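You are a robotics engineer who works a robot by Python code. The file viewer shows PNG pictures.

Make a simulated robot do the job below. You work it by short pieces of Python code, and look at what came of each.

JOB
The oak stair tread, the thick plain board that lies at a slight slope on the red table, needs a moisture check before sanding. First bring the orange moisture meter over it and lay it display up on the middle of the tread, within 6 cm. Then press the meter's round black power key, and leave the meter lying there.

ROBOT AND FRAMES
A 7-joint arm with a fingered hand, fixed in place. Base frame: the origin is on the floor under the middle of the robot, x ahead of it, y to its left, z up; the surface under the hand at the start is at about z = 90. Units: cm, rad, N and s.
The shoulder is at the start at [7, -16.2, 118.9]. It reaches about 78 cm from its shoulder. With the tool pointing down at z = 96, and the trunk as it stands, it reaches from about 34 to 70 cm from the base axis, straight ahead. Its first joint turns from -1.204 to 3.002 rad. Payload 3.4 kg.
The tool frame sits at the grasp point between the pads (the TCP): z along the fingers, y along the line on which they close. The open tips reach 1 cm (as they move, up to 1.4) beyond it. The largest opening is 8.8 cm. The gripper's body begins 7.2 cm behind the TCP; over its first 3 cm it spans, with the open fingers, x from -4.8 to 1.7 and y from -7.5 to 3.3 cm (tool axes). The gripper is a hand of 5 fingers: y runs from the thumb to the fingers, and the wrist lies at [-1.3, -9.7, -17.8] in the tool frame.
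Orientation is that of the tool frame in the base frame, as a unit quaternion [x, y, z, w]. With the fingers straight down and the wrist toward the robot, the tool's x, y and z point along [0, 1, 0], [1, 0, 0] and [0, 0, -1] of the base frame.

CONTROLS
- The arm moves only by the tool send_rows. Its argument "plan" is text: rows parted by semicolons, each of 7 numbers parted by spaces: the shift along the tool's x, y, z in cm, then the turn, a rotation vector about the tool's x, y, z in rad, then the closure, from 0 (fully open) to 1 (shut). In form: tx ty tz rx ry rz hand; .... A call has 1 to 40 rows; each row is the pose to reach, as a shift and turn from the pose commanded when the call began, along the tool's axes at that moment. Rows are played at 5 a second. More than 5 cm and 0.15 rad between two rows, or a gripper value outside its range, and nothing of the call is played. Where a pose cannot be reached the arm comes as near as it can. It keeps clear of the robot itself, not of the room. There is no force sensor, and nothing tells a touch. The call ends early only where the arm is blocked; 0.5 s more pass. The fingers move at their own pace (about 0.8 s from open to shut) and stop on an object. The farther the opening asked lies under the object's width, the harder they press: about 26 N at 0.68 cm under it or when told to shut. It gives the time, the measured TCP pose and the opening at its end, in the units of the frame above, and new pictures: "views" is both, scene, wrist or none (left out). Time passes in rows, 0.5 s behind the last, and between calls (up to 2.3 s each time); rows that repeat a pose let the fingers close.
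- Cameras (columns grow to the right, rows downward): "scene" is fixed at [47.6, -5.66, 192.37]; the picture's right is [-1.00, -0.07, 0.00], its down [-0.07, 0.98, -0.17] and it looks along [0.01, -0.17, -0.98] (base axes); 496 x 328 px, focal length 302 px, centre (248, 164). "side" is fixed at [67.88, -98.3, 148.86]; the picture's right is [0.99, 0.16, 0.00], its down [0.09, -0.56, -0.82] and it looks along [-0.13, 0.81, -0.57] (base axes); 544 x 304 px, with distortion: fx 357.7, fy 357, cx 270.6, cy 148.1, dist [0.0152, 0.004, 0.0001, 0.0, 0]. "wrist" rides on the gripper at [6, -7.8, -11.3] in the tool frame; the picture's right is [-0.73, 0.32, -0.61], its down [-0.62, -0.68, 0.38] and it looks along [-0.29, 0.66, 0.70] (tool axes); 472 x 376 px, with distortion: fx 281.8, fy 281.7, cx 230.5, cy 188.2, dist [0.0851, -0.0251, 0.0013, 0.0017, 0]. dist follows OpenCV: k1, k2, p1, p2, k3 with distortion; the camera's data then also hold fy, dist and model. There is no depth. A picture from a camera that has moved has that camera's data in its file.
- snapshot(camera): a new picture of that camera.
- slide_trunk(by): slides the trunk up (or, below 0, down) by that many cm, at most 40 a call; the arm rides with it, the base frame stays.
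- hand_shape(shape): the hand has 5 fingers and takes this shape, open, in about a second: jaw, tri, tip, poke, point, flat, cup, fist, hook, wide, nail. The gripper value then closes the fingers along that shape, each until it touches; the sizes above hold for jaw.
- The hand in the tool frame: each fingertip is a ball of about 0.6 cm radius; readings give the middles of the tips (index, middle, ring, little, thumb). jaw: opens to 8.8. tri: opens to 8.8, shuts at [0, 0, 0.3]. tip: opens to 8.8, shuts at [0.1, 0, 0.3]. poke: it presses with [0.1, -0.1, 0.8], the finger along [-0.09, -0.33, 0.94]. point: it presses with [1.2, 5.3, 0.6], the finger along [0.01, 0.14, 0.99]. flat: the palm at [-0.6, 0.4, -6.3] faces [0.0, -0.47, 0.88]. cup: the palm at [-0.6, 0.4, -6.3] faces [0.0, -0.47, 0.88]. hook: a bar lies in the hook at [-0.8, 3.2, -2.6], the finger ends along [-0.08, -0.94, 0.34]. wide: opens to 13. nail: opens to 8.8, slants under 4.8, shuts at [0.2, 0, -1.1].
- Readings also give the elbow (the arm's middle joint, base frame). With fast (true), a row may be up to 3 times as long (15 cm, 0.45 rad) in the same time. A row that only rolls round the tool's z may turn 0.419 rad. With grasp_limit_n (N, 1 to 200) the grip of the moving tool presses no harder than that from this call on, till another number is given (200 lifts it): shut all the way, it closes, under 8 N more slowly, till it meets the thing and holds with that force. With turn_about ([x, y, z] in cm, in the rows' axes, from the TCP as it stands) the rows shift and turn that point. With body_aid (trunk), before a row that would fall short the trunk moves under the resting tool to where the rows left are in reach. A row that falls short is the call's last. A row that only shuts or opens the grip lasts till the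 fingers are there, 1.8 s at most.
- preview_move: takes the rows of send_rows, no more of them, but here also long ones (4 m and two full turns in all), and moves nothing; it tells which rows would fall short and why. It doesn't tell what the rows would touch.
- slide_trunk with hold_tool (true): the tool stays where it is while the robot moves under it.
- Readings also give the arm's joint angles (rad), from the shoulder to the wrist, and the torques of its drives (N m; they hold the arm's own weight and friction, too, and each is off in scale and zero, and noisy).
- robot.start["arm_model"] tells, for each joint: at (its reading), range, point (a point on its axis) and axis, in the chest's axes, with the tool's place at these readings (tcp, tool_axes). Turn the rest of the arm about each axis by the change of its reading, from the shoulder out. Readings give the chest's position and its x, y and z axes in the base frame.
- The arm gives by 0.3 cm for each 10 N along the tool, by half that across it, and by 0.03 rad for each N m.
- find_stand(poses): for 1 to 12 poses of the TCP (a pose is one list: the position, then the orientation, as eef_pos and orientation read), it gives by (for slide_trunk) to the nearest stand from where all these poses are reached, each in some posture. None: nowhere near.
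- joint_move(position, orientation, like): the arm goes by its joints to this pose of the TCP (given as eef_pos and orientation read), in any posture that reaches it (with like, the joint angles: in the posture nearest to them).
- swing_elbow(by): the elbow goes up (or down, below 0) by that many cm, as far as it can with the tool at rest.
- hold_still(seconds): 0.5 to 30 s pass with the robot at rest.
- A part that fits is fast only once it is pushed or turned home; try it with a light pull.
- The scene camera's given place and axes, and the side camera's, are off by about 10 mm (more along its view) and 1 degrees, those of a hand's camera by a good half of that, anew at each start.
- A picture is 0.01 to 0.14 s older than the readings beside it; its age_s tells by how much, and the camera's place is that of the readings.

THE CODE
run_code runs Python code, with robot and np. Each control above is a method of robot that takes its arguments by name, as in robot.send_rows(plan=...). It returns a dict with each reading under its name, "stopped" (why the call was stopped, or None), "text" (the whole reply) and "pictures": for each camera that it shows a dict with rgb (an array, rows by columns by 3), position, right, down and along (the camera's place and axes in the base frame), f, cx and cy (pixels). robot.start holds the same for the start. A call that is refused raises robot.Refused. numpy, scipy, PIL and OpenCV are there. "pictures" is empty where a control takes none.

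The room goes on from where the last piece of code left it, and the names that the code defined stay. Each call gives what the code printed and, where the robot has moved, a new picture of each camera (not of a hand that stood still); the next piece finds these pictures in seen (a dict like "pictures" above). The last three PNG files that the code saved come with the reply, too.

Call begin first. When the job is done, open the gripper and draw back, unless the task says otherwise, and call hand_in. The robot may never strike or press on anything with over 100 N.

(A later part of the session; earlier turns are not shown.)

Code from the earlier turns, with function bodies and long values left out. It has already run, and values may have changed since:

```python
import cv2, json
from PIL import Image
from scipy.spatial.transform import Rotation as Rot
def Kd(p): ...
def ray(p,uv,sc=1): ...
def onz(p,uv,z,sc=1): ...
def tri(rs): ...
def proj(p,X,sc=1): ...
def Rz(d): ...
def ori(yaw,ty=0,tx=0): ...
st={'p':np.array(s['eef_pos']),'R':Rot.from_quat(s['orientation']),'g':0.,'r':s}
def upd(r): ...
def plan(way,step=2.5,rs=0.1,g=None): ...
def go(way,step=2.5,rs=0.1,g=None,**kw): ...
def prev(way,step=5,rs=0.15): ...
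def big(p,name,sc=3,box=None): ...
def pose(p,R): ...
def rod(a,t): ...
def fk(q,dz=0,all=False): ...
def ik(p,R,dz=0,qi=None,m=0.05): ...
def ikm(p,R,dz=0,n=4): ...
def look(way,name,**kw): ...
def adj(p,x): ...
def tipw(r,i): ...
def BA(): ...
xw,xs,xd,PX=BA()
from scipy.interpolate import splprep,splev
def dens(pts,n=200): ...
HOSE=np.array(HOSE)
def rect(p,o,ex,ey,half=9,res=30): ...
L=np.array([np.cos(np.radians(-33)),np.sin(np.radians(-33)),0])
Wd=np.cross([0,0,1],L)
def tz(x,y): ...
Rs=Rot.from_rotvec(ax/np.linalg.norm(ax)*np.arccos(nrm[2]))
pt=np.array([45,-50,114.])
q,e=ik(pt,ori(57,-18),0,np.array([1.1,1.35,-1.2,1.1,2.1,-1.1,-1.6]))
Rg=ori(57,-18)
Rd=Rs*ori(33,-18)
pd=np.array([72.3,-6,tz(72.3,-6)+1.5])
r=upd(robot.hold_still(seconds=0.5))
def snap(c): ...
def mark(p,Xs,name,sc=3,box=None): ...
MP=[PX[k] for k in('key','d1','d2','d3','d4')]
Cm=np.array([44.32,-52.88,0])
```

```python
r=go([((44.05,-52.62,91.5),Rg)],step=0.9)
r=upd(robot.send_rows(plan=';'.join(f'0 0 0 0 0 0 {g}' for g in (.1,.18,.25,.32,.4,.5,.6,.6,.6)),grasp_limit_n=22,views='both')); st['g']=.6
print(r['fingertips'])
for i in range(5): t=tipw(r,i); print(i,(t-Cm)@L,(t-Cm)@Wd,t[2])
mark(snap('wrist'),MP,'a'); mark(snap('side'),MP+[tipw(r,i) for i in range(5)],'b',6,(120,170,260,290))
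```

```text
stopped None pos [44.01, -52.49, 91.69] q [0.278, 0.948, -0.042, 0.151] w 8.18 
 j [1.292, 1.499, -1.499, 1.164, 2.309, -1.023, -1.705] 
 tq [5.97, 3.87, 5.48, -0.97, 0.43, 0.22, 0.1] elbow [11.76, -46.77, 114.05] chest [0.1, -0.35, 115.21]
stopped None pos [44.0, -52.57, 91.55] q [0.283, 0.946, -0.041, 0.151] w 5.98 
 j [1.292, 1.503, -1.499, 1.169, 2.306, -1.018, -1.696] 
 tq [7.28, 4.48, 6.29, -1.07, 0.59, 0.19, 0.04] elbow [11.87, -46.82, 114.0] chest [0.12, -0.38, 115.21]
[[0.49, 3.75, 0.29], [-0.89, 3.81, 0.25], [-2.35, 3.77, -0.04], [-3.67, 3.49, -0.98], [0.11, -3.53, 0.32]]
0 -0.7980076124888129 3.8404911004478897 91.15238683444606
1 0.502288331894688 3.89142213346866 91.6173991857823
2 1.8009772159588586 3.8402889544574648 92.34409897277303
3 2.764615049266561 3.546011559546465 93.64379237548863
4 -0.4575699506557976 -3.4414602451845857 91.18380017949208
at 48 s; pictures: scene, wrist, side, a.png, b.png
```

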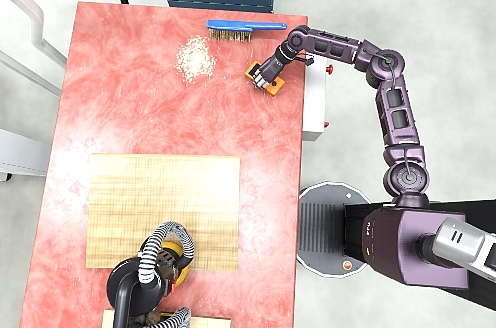

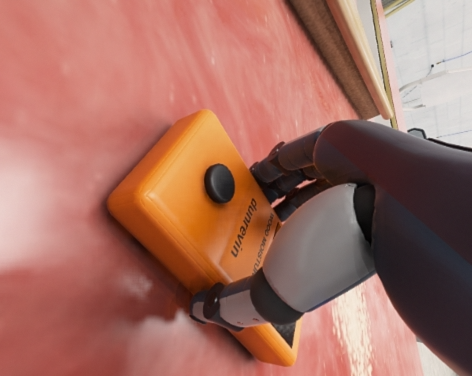

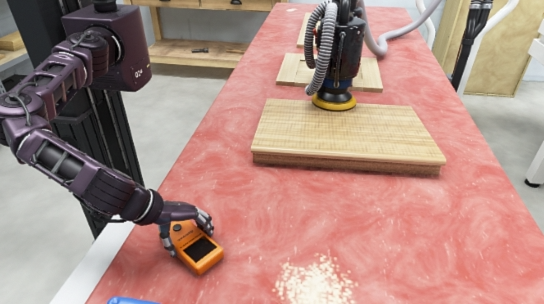

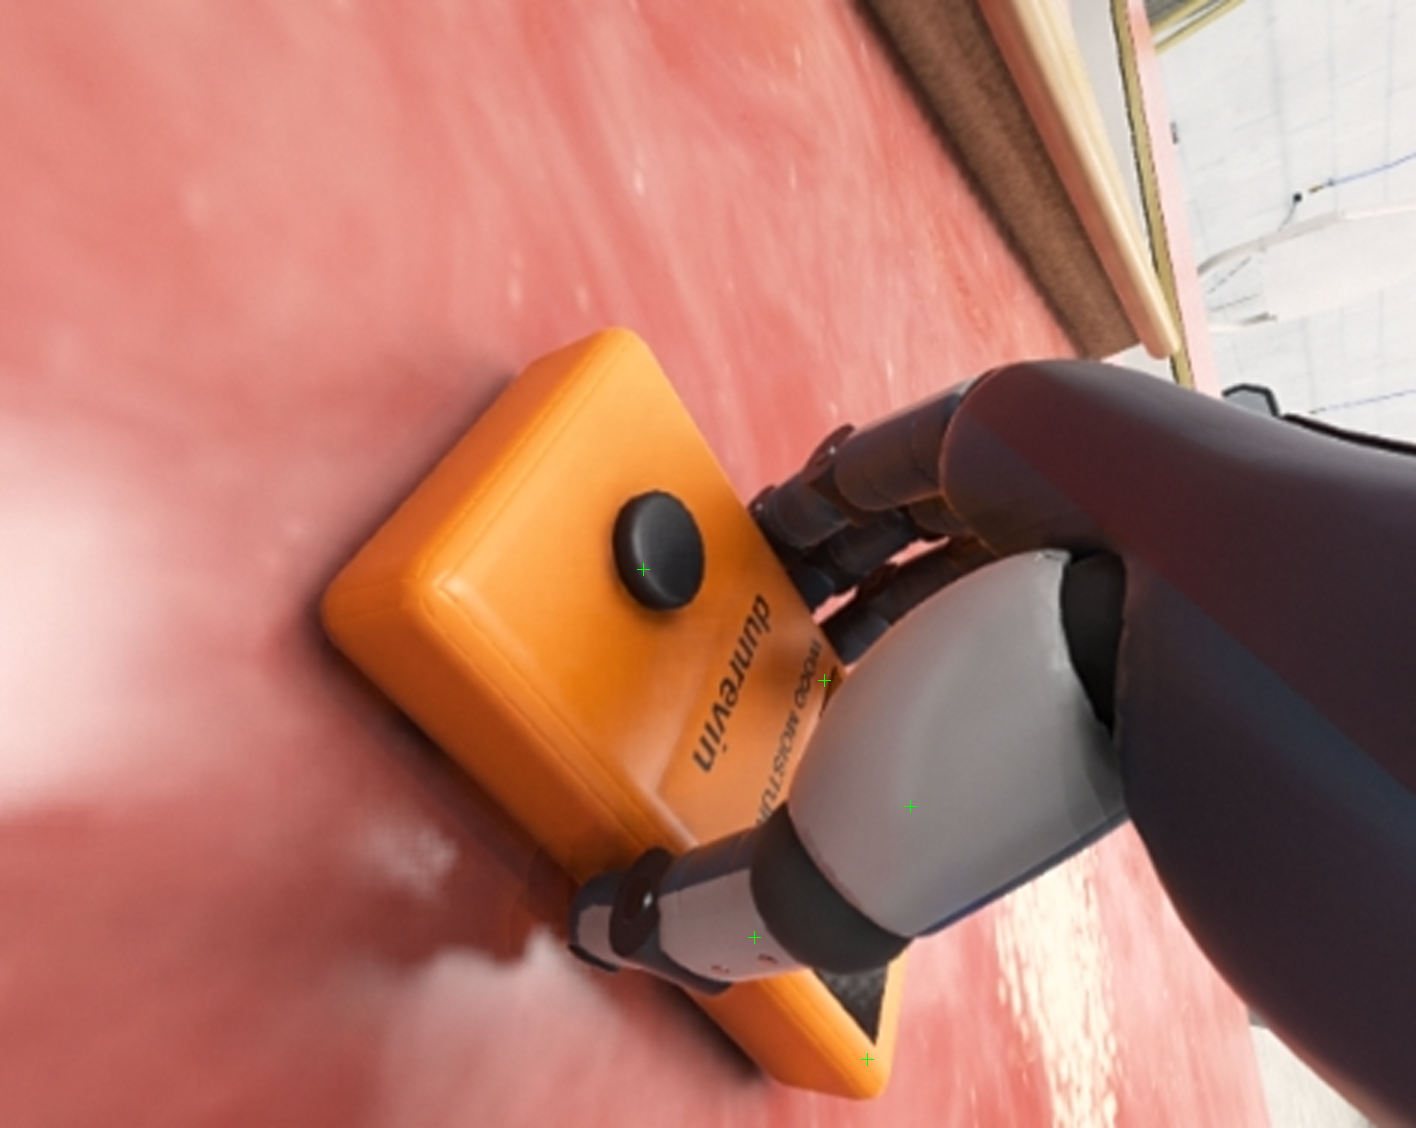

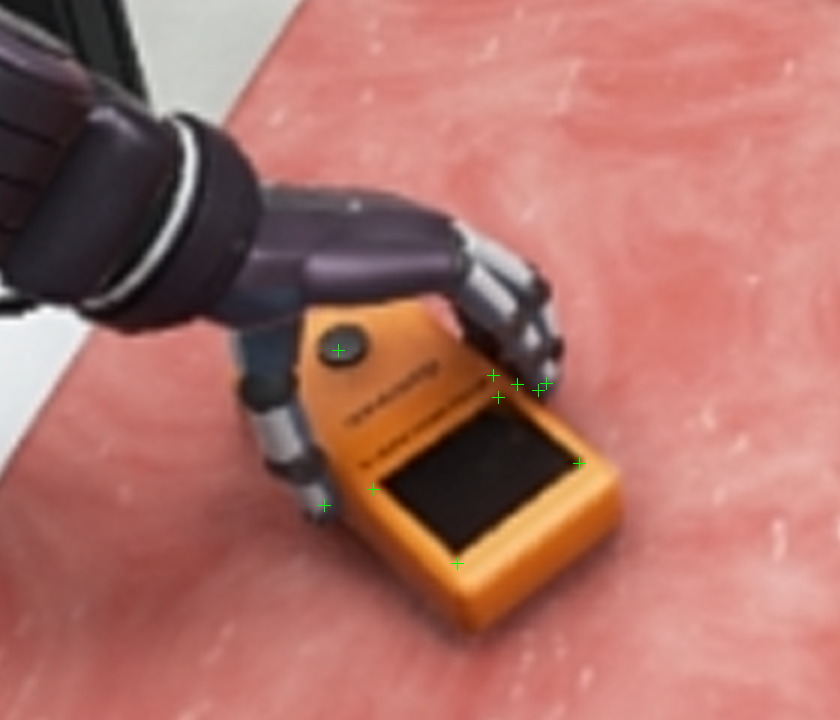

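```python
Wg=snap('wrist'); grasp=dict(p=st['p'].copy(),R=st['R'])
r=go([((44.05,-52.6,94),Rg)],step=0.6)
r=go([((45,-51,101),Rg)],step=1.2)
r=upd(robot.hold_still(seconds=1)); print(r['fingertips'])
Wl=snap('wrist'); big(Wl,'a'); big(snap('side'),'b',6,(120,140,260,290))
```

```text
stopped None pos [44.06, -52.65, 94.12] q [0.278, 0.947, -0.045, 0.152] w 6.01 
 j [1.339, 1.513, -1.454, 1.182, 2.236, -1.086, -1.639] 
 tq [7.18, 3.74, 6.35, -0.99, 0.61, 0.25, 0.1] elbow [11.63, -46.65, 114.62] chest [0.13, -0.37, 115.21]
stopped None pos [45.02, -50.7, 100.9] q [0.28, 0.947, -0.046, 0.149] w 6.01 
 j [1.459, 1.504, -1.33, 1.248, 2.068, -1.239, -1.422] 
 tq [7.45, 1.23, 6.69, -0.87, 0.49, 0.36, 0.09] elbow [11.87, -46.77, 115.45] chest [0.12, -0.36, 115.2]
stopped None pos [45.03, -50.72, 100.89] q [0.28, 0.947, -0.046, 0.149] w 6.01 
 j [1.459, 1.504, -1.33, 1.248, 2.07, -1.239, -1.422] 
 tq [6.99, 1.9, 6.37, -0.45, 0.58, 0.44, 0.06] elbow [11.77, -46.57, 115.36] chest [0.12, -0.37, 115.21]
[[0.49, 3.75, 0.29], [-0.89, 3.81, 0.25], [-2.35, 3.77, -0.04], [-3.67, 3.49, -0.98], [0.0, -3.58, 0.34]]
at 52 s; pictures: scene, wrist, side, a.png, b.png
```

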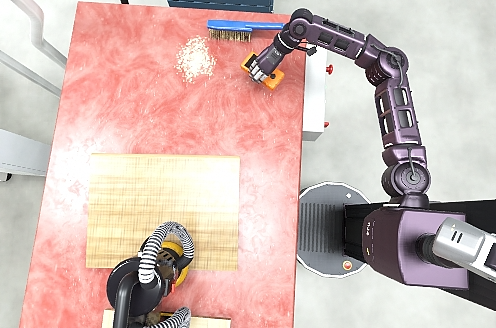

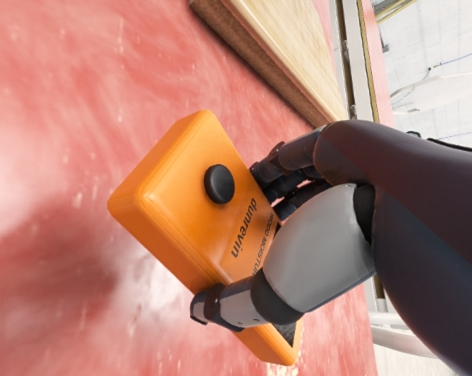

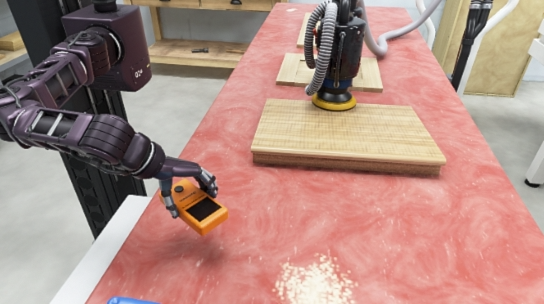

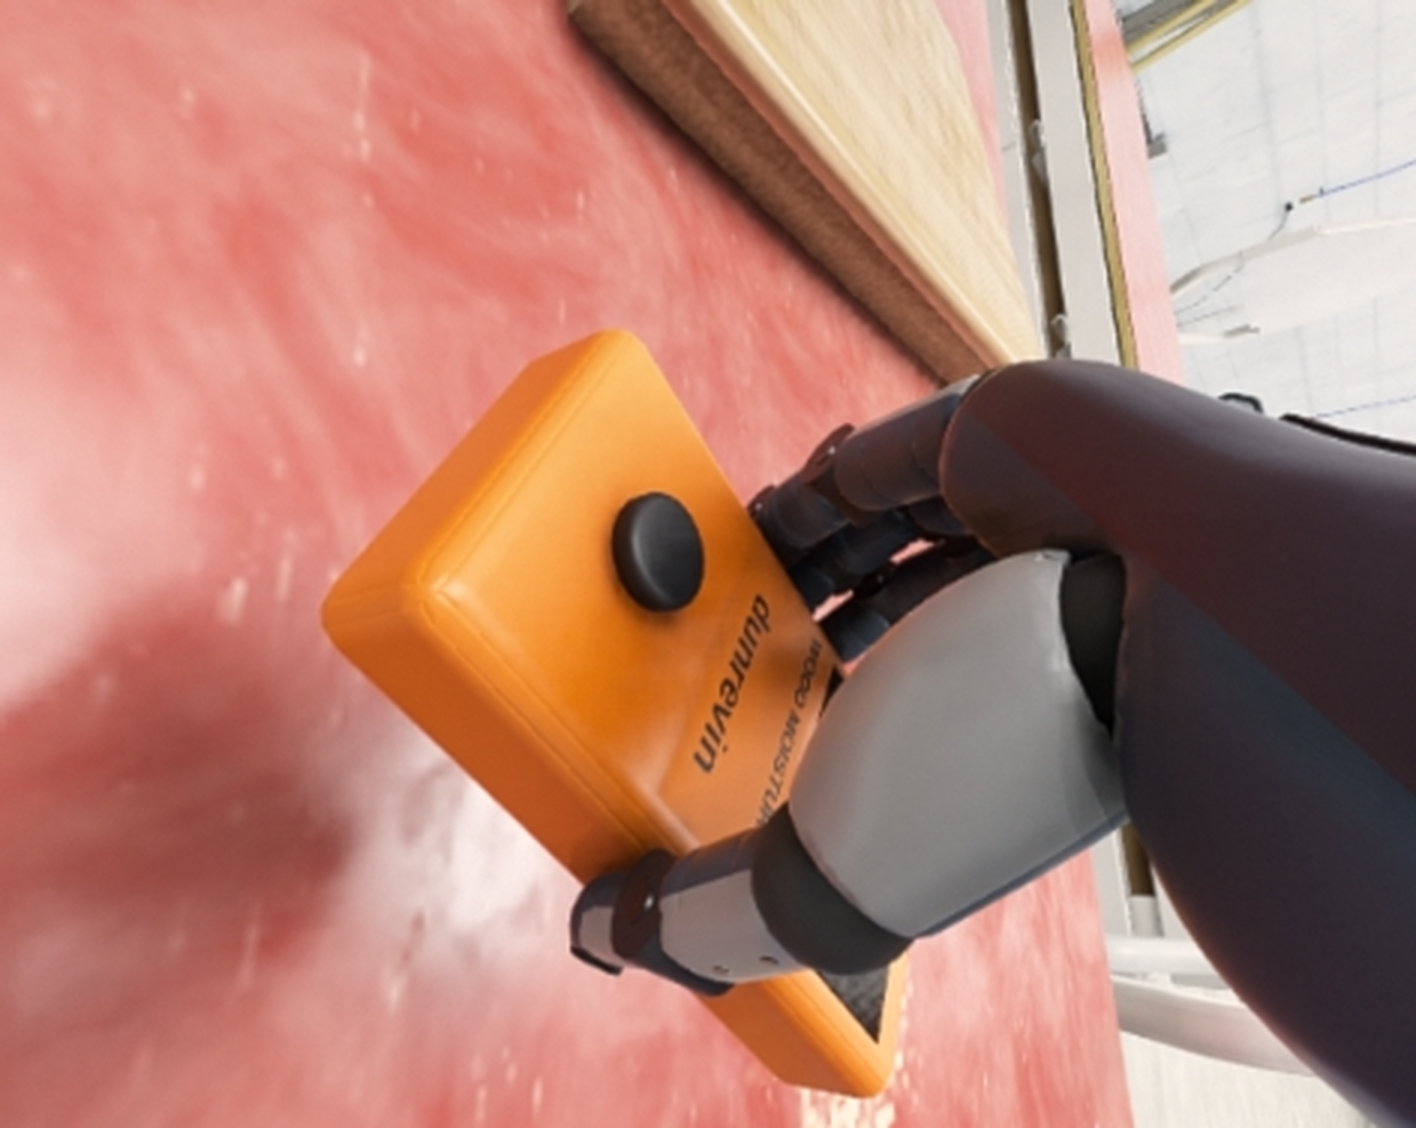

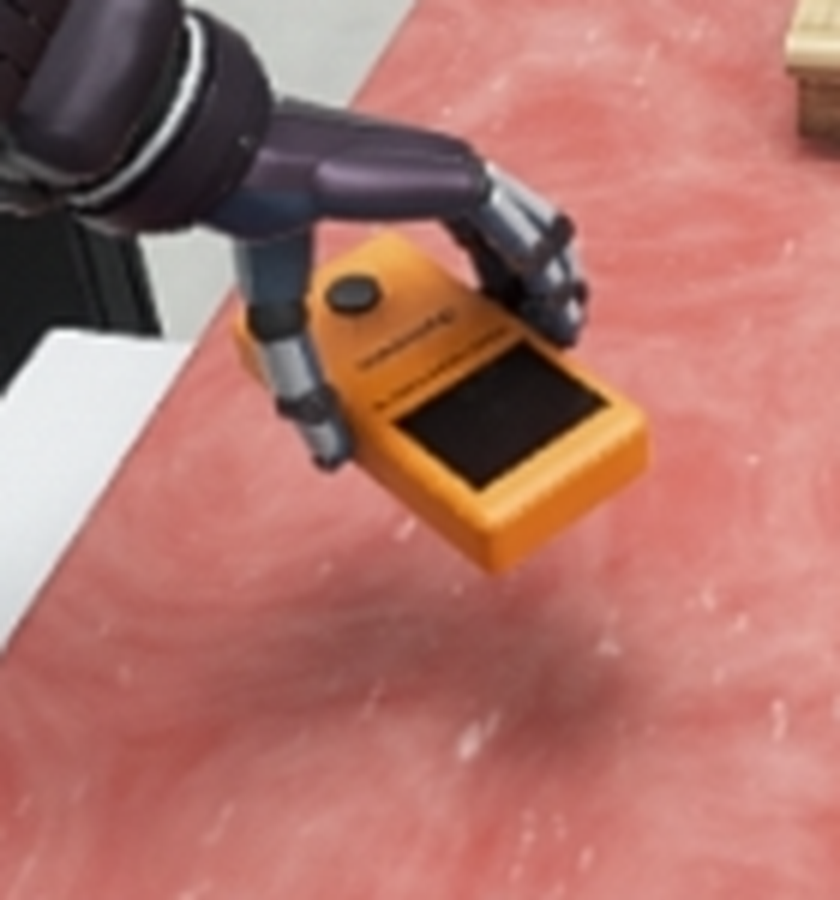

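```python
HD=np.array(splev(np.linspace(0,1,100),splprep(HOSE.T,s=0,k=2)[0])).T
def clear(p,R):
    Hl=R.inv().apply(HD-p)
    lo,hi=np.array([-4.8,-5.7,-10.9]),np.array([2.3,6.2,.9])
    b=np.linalg.norm(Hl-np.clip(Hl,lo,hi),axis=1).min()-1.6
    c=np.linalg.norm(Hl-[6,-7.8,-11.3],axis=1).min()-1.6-2.5
    w=np.linalg.norm(Hl-[-1.3,-9.7,-17.8],axis=1).min()-1.6-5
    return np.array([b,c,w])
for yaw in (25,33,40):
  for p in ((72.3,-6,95.2),(72.3,-6,98),(72.5,-5.5,95.2),(71,-12,100)): print(yaw,p,clear(np.array(p),Rs*ori(yaw,-18)))
way=[((50,-42,102.5),ori(52,-18)),((62,-25,102.5),ori(40,-18)),((70,-13,100),Rd)]
prev(way)
r=go(way,step=2.0,rs=.05)
r=upd(robot.hold_still(seconds=0.5)); print(r['fingertips'])
big(snap('wrist'),'a'); big(snap('side'),'b',5,(220,20,460,190))
```

```text
25 (72.3, -6, 95.2) [1.21 0.22 0.36]
25 (72.3, -6, 98) [0.44 0.59 1.02]
25 (72.5, -5.5, 95.2) [ 0.86 -0.16 -0.12]
25 (71, -12, 100) [5.02 4.86 6.84]
33 (72.3, -6, 95.2) [1.56 1.54 1.36]
33 (72.3, -6, 98) [0.8  1.67 1.99]
33 (72.5, -5.5, 95.2) [1.26 1.09 0.85]
33 (71, -12, 100) [4.82 6.41 8.03]
40 (72.3, -6, 95.2) [1.75 2.68 2.23]
40 (72.3, -6, 98) [0.99 2.67 2.83]
40 (72.5, -5.5, 95.2) [1.5  2.2  1.71]
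40 (71, -12, 100) [4.47 7.73 9.02]
every row is in reach
fingertips at the last pose, as now bent (base frame): [[73.0, -10.9, 99.4], [73.8, -11.9, 99.9], [74.5, -12.9, 100.7], [74.8, -13.7, 102.2], [67.2, -15.2, 100.0]]
stopped None pos [70.13, -13.14, 99.9] q [0.463, 0.863, -0.119, 0.162] w 6.04 
 j [1.51, 0.4, -1.456, 1.021, 1.072, -1.037, -0.002] 
 tq [16.87, 0.15, 5.52, -0.07, -0.26, 0.52, 0.12] elbow [36.56, -25.82, 116.68] chest [0.19, -0.21, 117.82]
stopped None pos [70.17, -13.01, 100.0] q [0.463, 0.864, -0.12, 0.161] w 6.05 
 j [1.51, 0.398, -1.456, 1.021, 1.073, -1.04, 0.0] 
 tq [17.16, 0.68, 5.53, 0.15, -0.36, 0.59, 0.05] elbow [36.14, -25.33, 116.77] chest [0.2, -0.19, 117.83]
[[0.49, 3.75, 0.29], [-0.89, 3.81, 0.25], [-2.35, 3.77, -0.04], [-3.67, 3.49, -0.98], [0.06, -3.49, 0.29]]
at 58 s; pictures: scene, wrist, side, a.png, b.png
```

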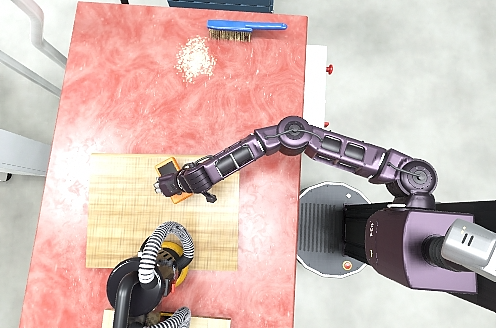

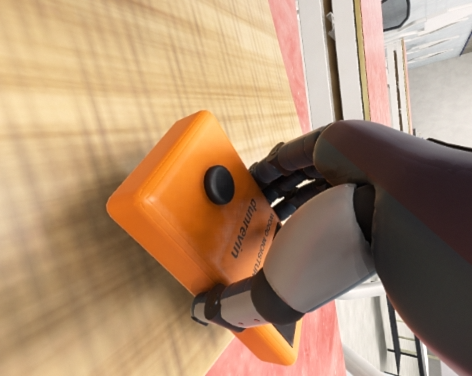

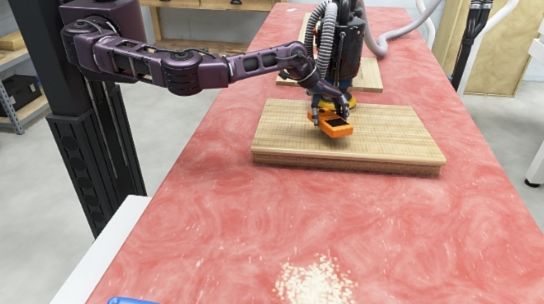

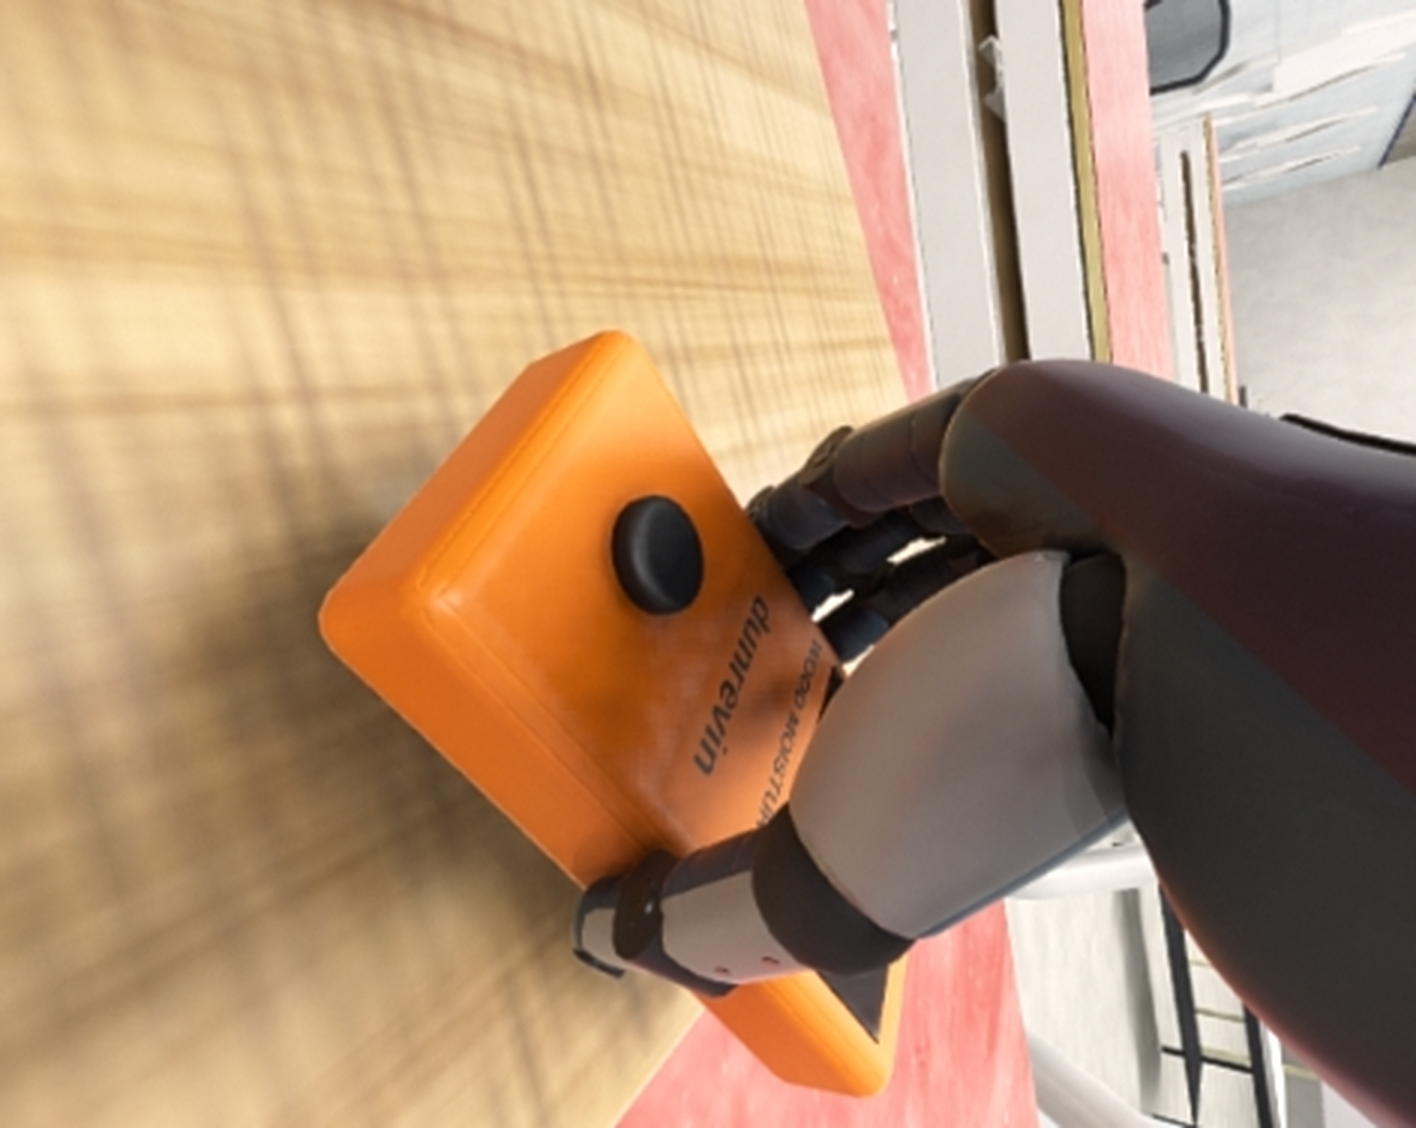

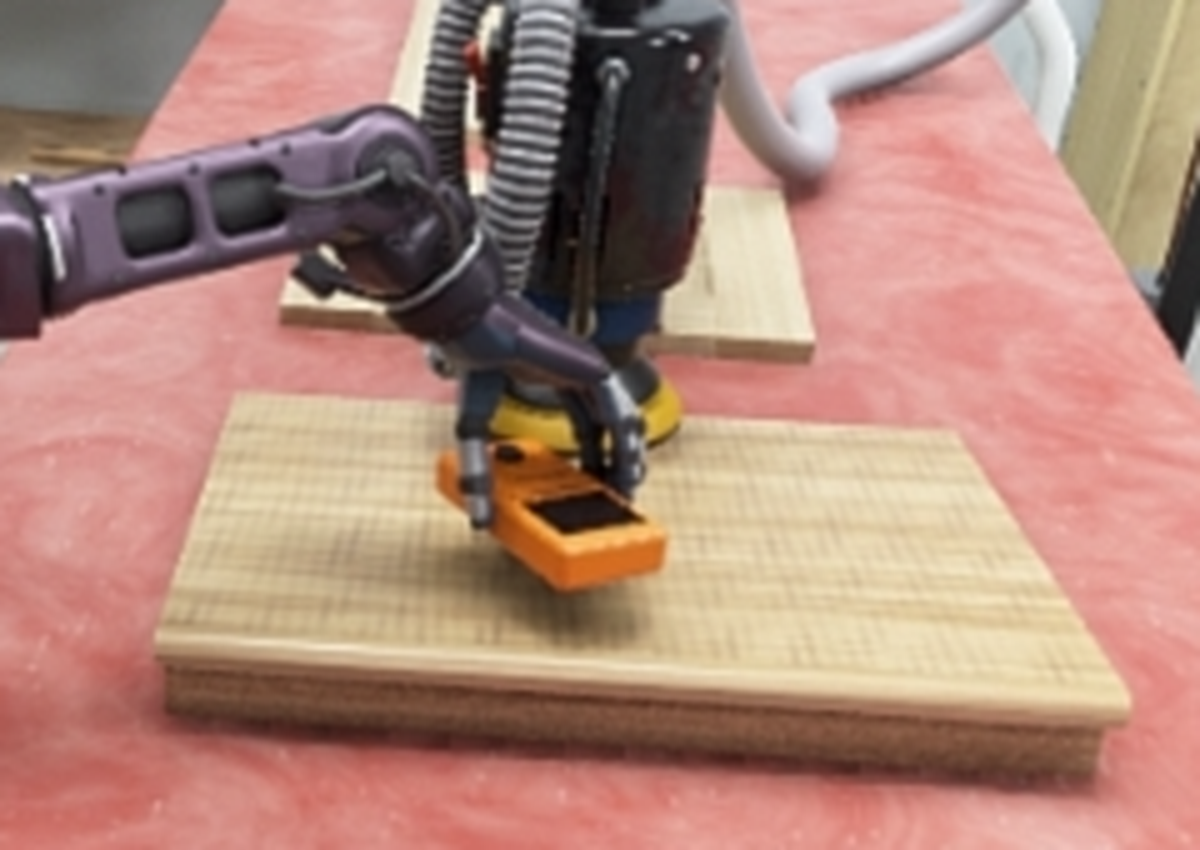

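```python
Wa=snap('wrist')
Rd=Rs*ori(40,-18)
way=[((72,-10,98.7),Rd),((72.8,-6.6,97.4),Rd)]
prev(way+[((72.8,-6.4,95.0),Rd)])
r=go(way,step=1.0,rs=.04)
r=upd(robot.hold_still(seconds=0.5))
Wb=snap('wrist'); big(Wb,'a'); big(snap('scene'),'b',6,(110,130,260,280))
def sweep(A,B,c,half=2.0,hs=np.arange(-1.5,1.51,.05)):
    g=np.arange(-half,half,.06); X,Y=np.meshgrid(c[0]+g,c[1]+g); out=[]
    ga,gb=[cv2.cvtColor(p['rgb'],cv2.COLOR_RGB2GRAY).astype(np.float32) for p in (A,B)]
    for h in hs:
        P=np.stack([X,Y,tz(X,Y)+h],-1).reshape(-1,3); ims=[]
        for p,gi in((A,ga),(B,gb)):
            uv=proj(p,P).reshape(*X.shape,2).astype(np.float32); im=cv2.remap(gi,uv[...,0],uv[...,1],cv2.INTER_LINEAR)
            im=cv2.GaussianBlur(im,(0,0),1.5)-cv2.GaussianBlur(im,(0,0),7); ims.append(im/im.std())
        out.append((ims[0]*ims[1]).mean())
    i=np.argmax(out); return hs[i].round(2),round(float(out[i]),2)
for u in [(40,60),(40,130),(100,60),(100,100),(160,40),(220,50),(40,200)]:
    c=onz(Wa,u,93.6); print(u,c,proj(Wb,c),sweep(Wa,Wb,c))
```

```text
every row is in reach
fingertips at the last pose, as now bent (base frame): [[75.4, -4.0, 94.3], [76.3, -4.9, 94.9], [77.1, -5.8, 95.7], [77.5, -6.5, 97.1], [70.2, -8.9, 95.0]]
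stopped None pos [72.77, -6.86, 97.42] q [0.41, 0.89, -0.113, 0.164] w 6.06 
 j [1.473, 0.122, -1.405, 0.6, 1.164, -0.925, -0.295] 
 tq [17.96, 0.25, 4.01, 0.23, -0.18, 0.66, 0.07] elbow [37.81, -16.89, 115.36] chest [0.21, -0.2, 117.93]
stopped None pos [72.77, -6.87, 97.43] q [0.41, 0.89, -0.113, 0.164] w 6.06 
 j [1.473, 0.122, -1.405, 0.6, 1.164, -0.925, -0.295] 
 tq [17.92, 0.16, 3.81, 0.35, -0.19, 0.69, 0.07] elbow [37.96, -17.31, 115.47] chest [0.21, -0.2, 117.93]
(40, 60) [65.88 -2.55 93.6 ] [[ 39.1  169.08]] (np.float64(1.35), 0.35)
(40, 130) [65.1  -5.86 93.6 ] [[ 23.53 259.1 ]] (np.float64(1.5), -0.12)
(100, 60) [69.09 -1.93 93.6 ] [[113.71 155.89]] (np.float64(-0.2), 0.33)
(100, 100) [68.51 -4.19 93.6 ] [[107.49 203.33]] (np.float64(0.2), 0.41)
(160, 40) [74.24  0.38 93.6 ] [[183.81 122.25]] (np.float64(0.3), 0.28)
(220, 50) [81.88  1.29 93.6 ] [[245.46 122.79]] (np.float64(0.9), 0.51)
(40, 200) [64.38 -9.09 93.6 ] [[  6.14 359.76]] (np.float64(1.5), 0.07)
at 61 s; pictures: scene, wrist, side, a.png, b.png
```

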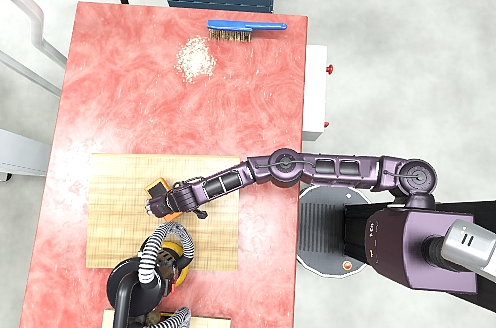

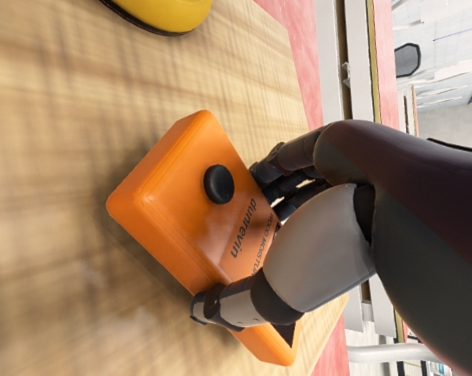

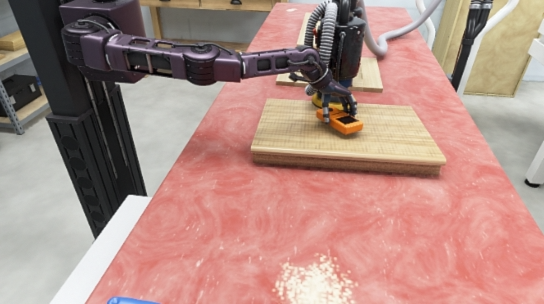

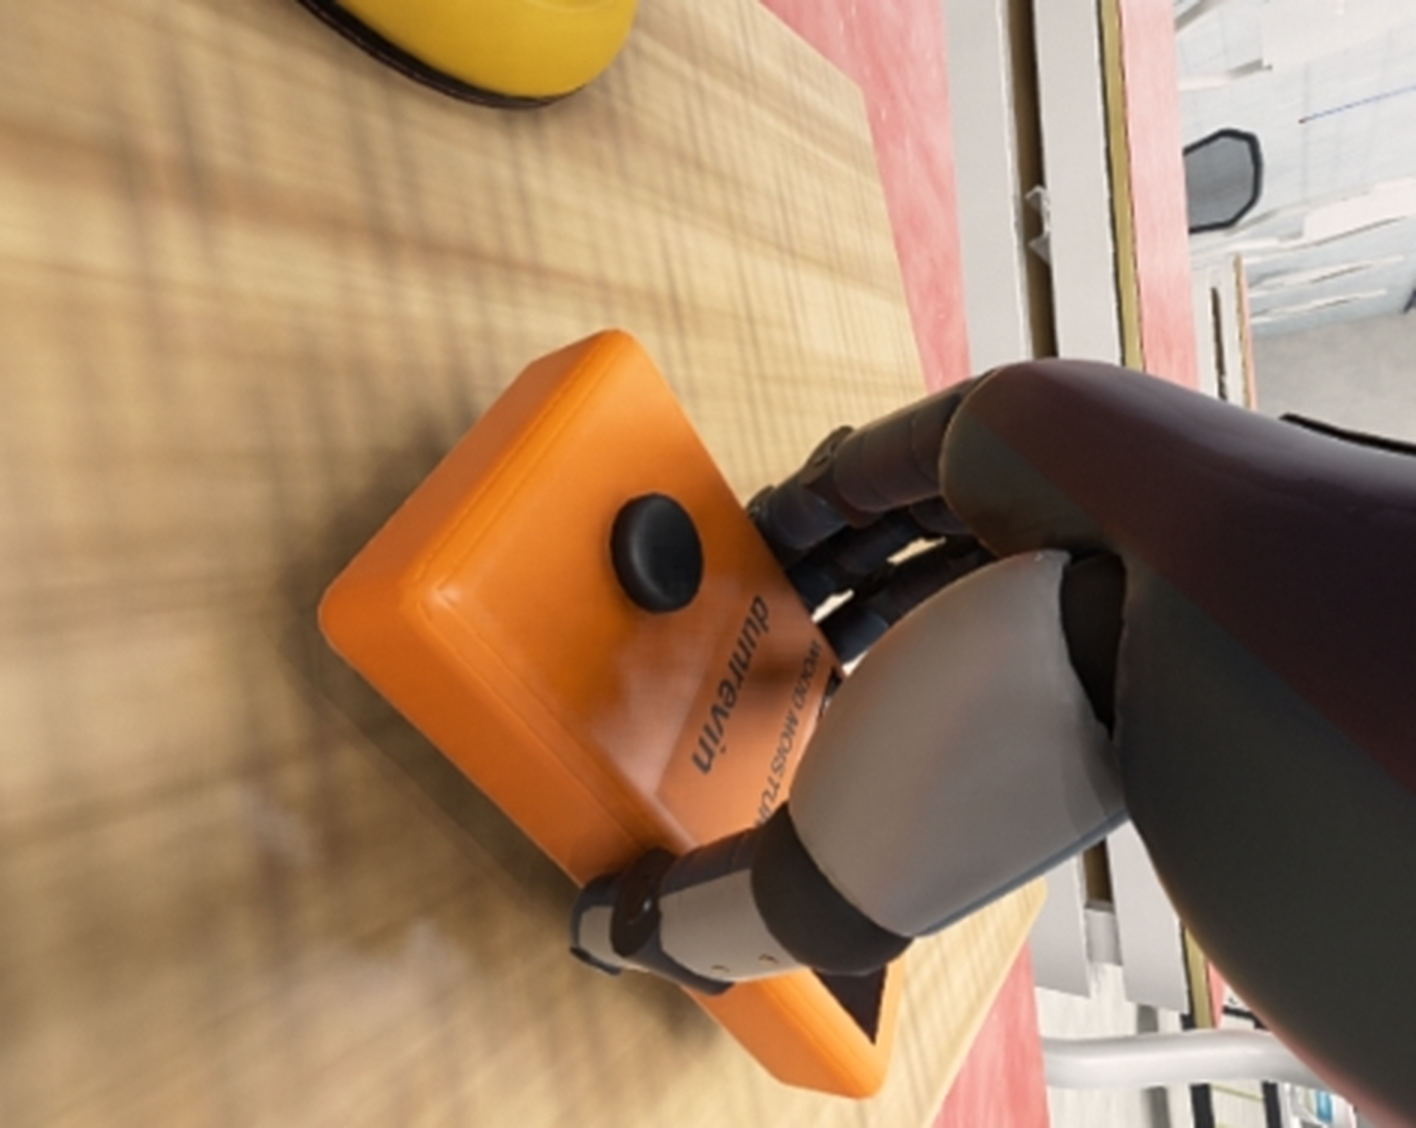

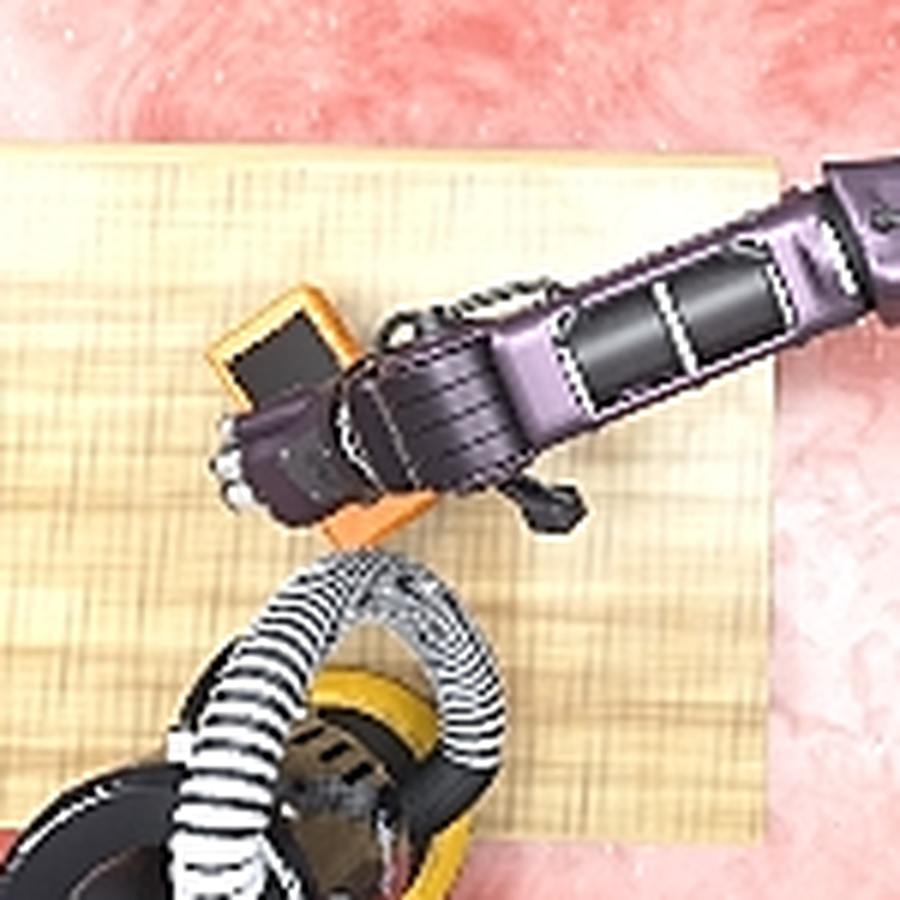

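```python
def rel(d,n=2,g=None,**kw):
    g=st['g'] if g is None else g; v=st['R'].inv().apply(np.array(d,float))
    r=robot.send_rows(plan=';'.join(' '.join(f'{x:.4f}' for x in v*min(1,(i+1)/n))+f' 0 0 0 {g}' for i in range(n+1)),**kw)
    st['p']=np.array(r['eef_pos']); st['R']=Rot.from_quat(r['orientation']); st['r']=r; st['g']=g
    print(r['stopped'],r['eef_pos'],r['orientation'],'w',r['grip_width'],'tq',r['joint torques'],'ch',r['chest position'][2]); return r
def keyc(p):
    g=p['rgb'].astype(int); m=((g.max(2)<90)).astype(np.uint8); m[:150]=0; m[220:]=0; m[:,:190]=0; m[:,243:]=0
    ys,xs_=np.nonzero(m); return np.array([xs_.mean(),ys.mean()])
r=rel((0.1,0.6,-0.8),3); print(keyc(snap('wrist')))
base=np.mean(r['joint torques'][0])
for k in range(3):
    r=rel((0,0,-0.35)); print(keyc(snap('wrist')))
    if r['joint torques'][0]<base-3: break
big(snap('wrist'),'a'); big(snap('side'),'b',10,(290,80,390,150))
```

```text
None [72.77, -6.14, 96.55] [0.411, 0.89, -0.112, 0.163] w 6.06 tq [17.6, -0.33, 3.85, 0.06, -0.25, 0.76, 0.13] ch 117.93
[218.36 184.46]
None [72.85, -6.17, 96.18] [0.41, 0.89, -0.113, 0.164] w 6.06 tq [17.56, -0.46, 3.72, 0.07, -0.2, 0.69, 0.08] ch 117.93
[218.37 184.43]
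None [72.91, -6.22, 95.92] [0.41, 0.89, -0.112, 0.163] w 6.14 tq [17.47, -0.48, 3.84, 0.1, -0.19, 0.72, 0.05] ch 117.93
[218.04 183.57]
None [72.75, -6.26, 95.81] [0.41, 0.89, -0.113, 0.163] w 6.14 tq [15.77, -0.5, 3.49, 0.16, 0.08, 0.49, 0.07] ch 117.99
[217.62 183.66]
at 65 s; pictures: scene, wrist, side, a.png, b.png
```

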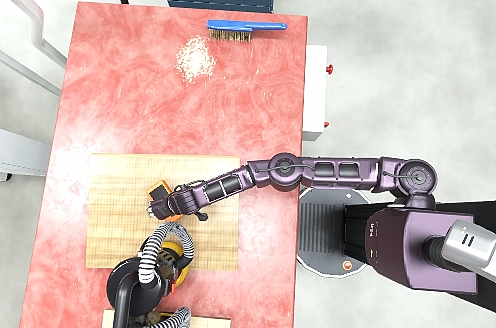

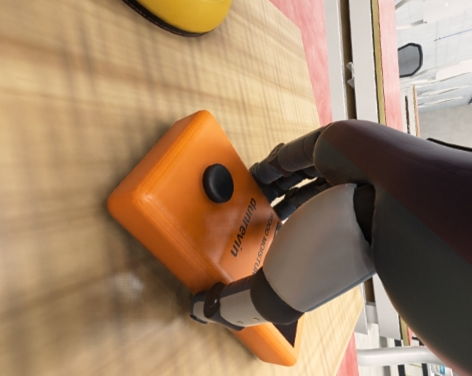

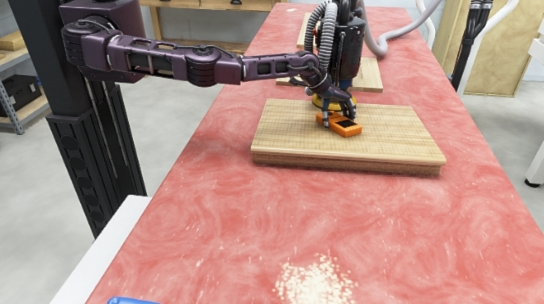

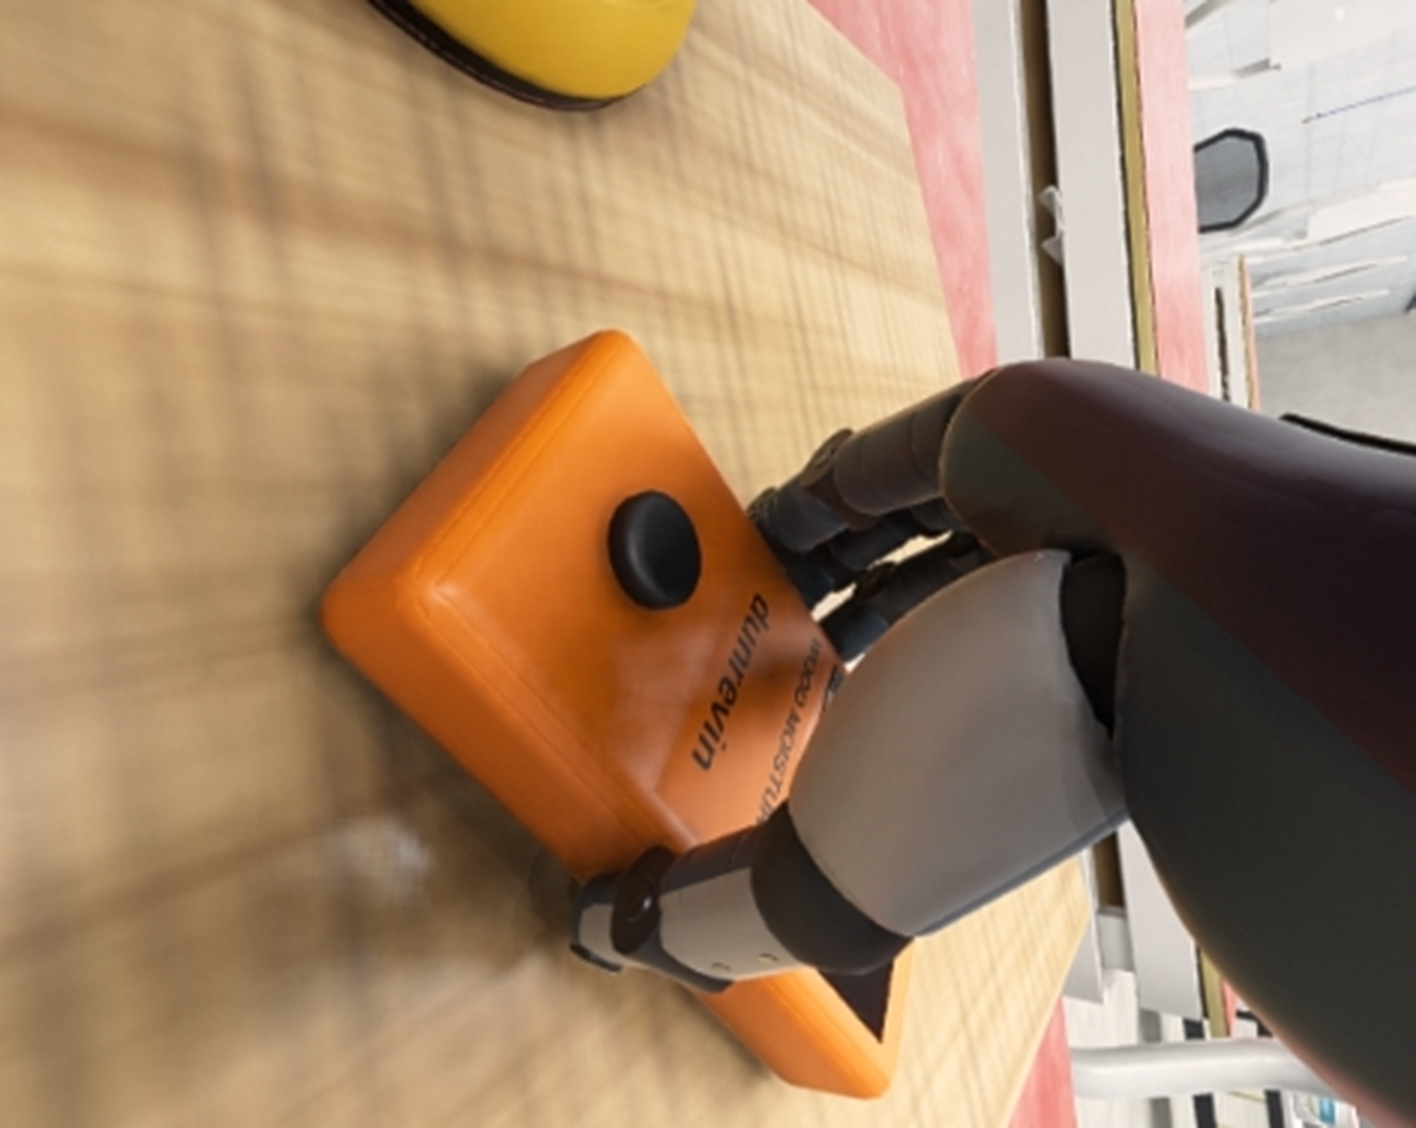

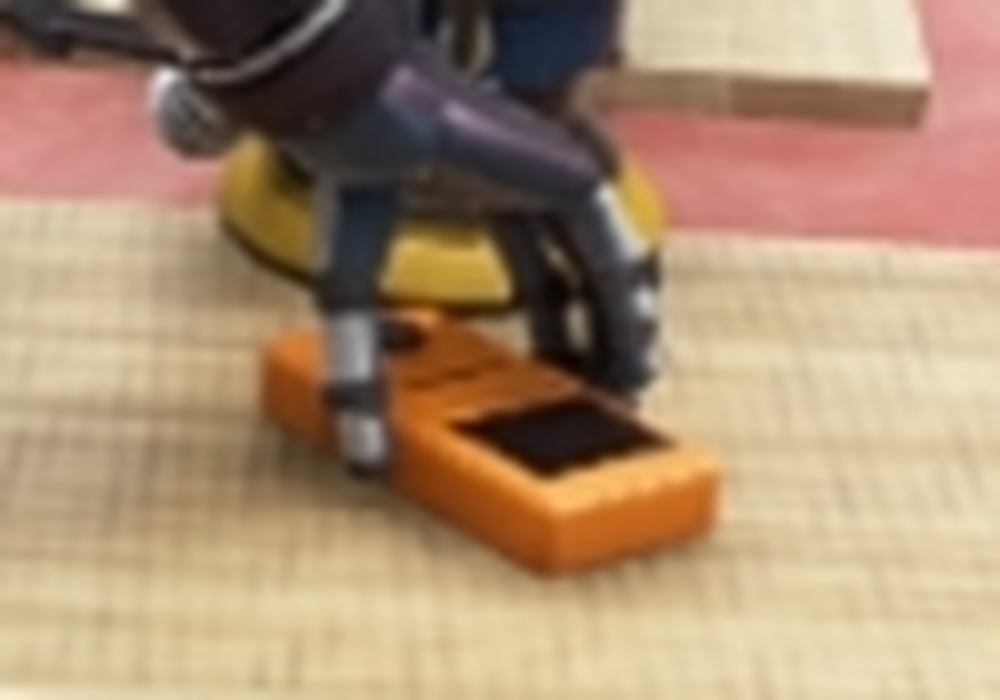

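```python
r=upd(robot.send_rows(plan=';'.join(f'0 0 0 0 0 0 {g}' for g in (.4,.32,.27,.22,.16,.1,.05,0,0,0,0)))); st['g']=0.
print(r['fingertips'])
Wr=snap('wrist'); big(Wr,'a')
assert r['grip_width']>7.8
r=rel((0.6,-1.0,4.0),5)
r=go([((70.5,-10.5,103),Rs*ori(35,-14))],step=1.2,rs=.04)
r=upd(robot.hold_still(seconds=1))
Wp1=snap('wrist'); big(Wp1,'b')
```

```text
stopped None pos [72.69, -6.26, 95.7] q [0.411, 0.89, -0.112, 0.164] w 8.03 
 j [1.443, 0.091, -1.403, 0.553, 1.152, -0.888, -0.304] 
 tq [16.57, -0.28, 3.38, -0.13, -0.15, 0.42, 0.08] elbow [37.87, -16.22, 114.56] chest [0.05, -0.11, 117.99]
[[0.47, 4.73, 0.28], [-0.85, 4.86, 0.3], [-2.2, 5.05, 0.04], [-3.55, 4.82, -1.65], [0.05, -5.02, 0.14]]
None [73.5, -7.23, 99.67] [0.411, 0.89, -0.112, 0.164] w 8.03 tq [16.97, -0.38, 3.22, 0.13, -0.02, 0.47, 0.06] ch 117.99
stopped None pos [70.39, -10.54, 102.98] q [0.45, 0.877, -0.105, 0.131] w 8.03 
 j [1.539, 0.307, -1.354, 0.885, 1.15, -1.11, -0.126] 
 tq [16.63, -0.29, 4.94, -0.07, -0.07, 0.44, 0.05] elbow [37.11, -22.6, 117.77] chest [0.02, -0.16, 117.99]
stopped None pos [70.43, -10.52, 103.0] q [0.45, 0.877, -0.106, 0.131] w 8.03 
 j [1.541, 0.305, -1.354, 0.88, 1.152, -1.11, -0.131] 
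 tq [16.02, 0.21, 4.46, 0.09, -0.16, 0.46, 0.08] elbow [37.33, -22.79, 117.49] chest [0.03, -0.15, 117.99]
at 79 s; pictures: scene, wrist, side, a.png, b.png
```

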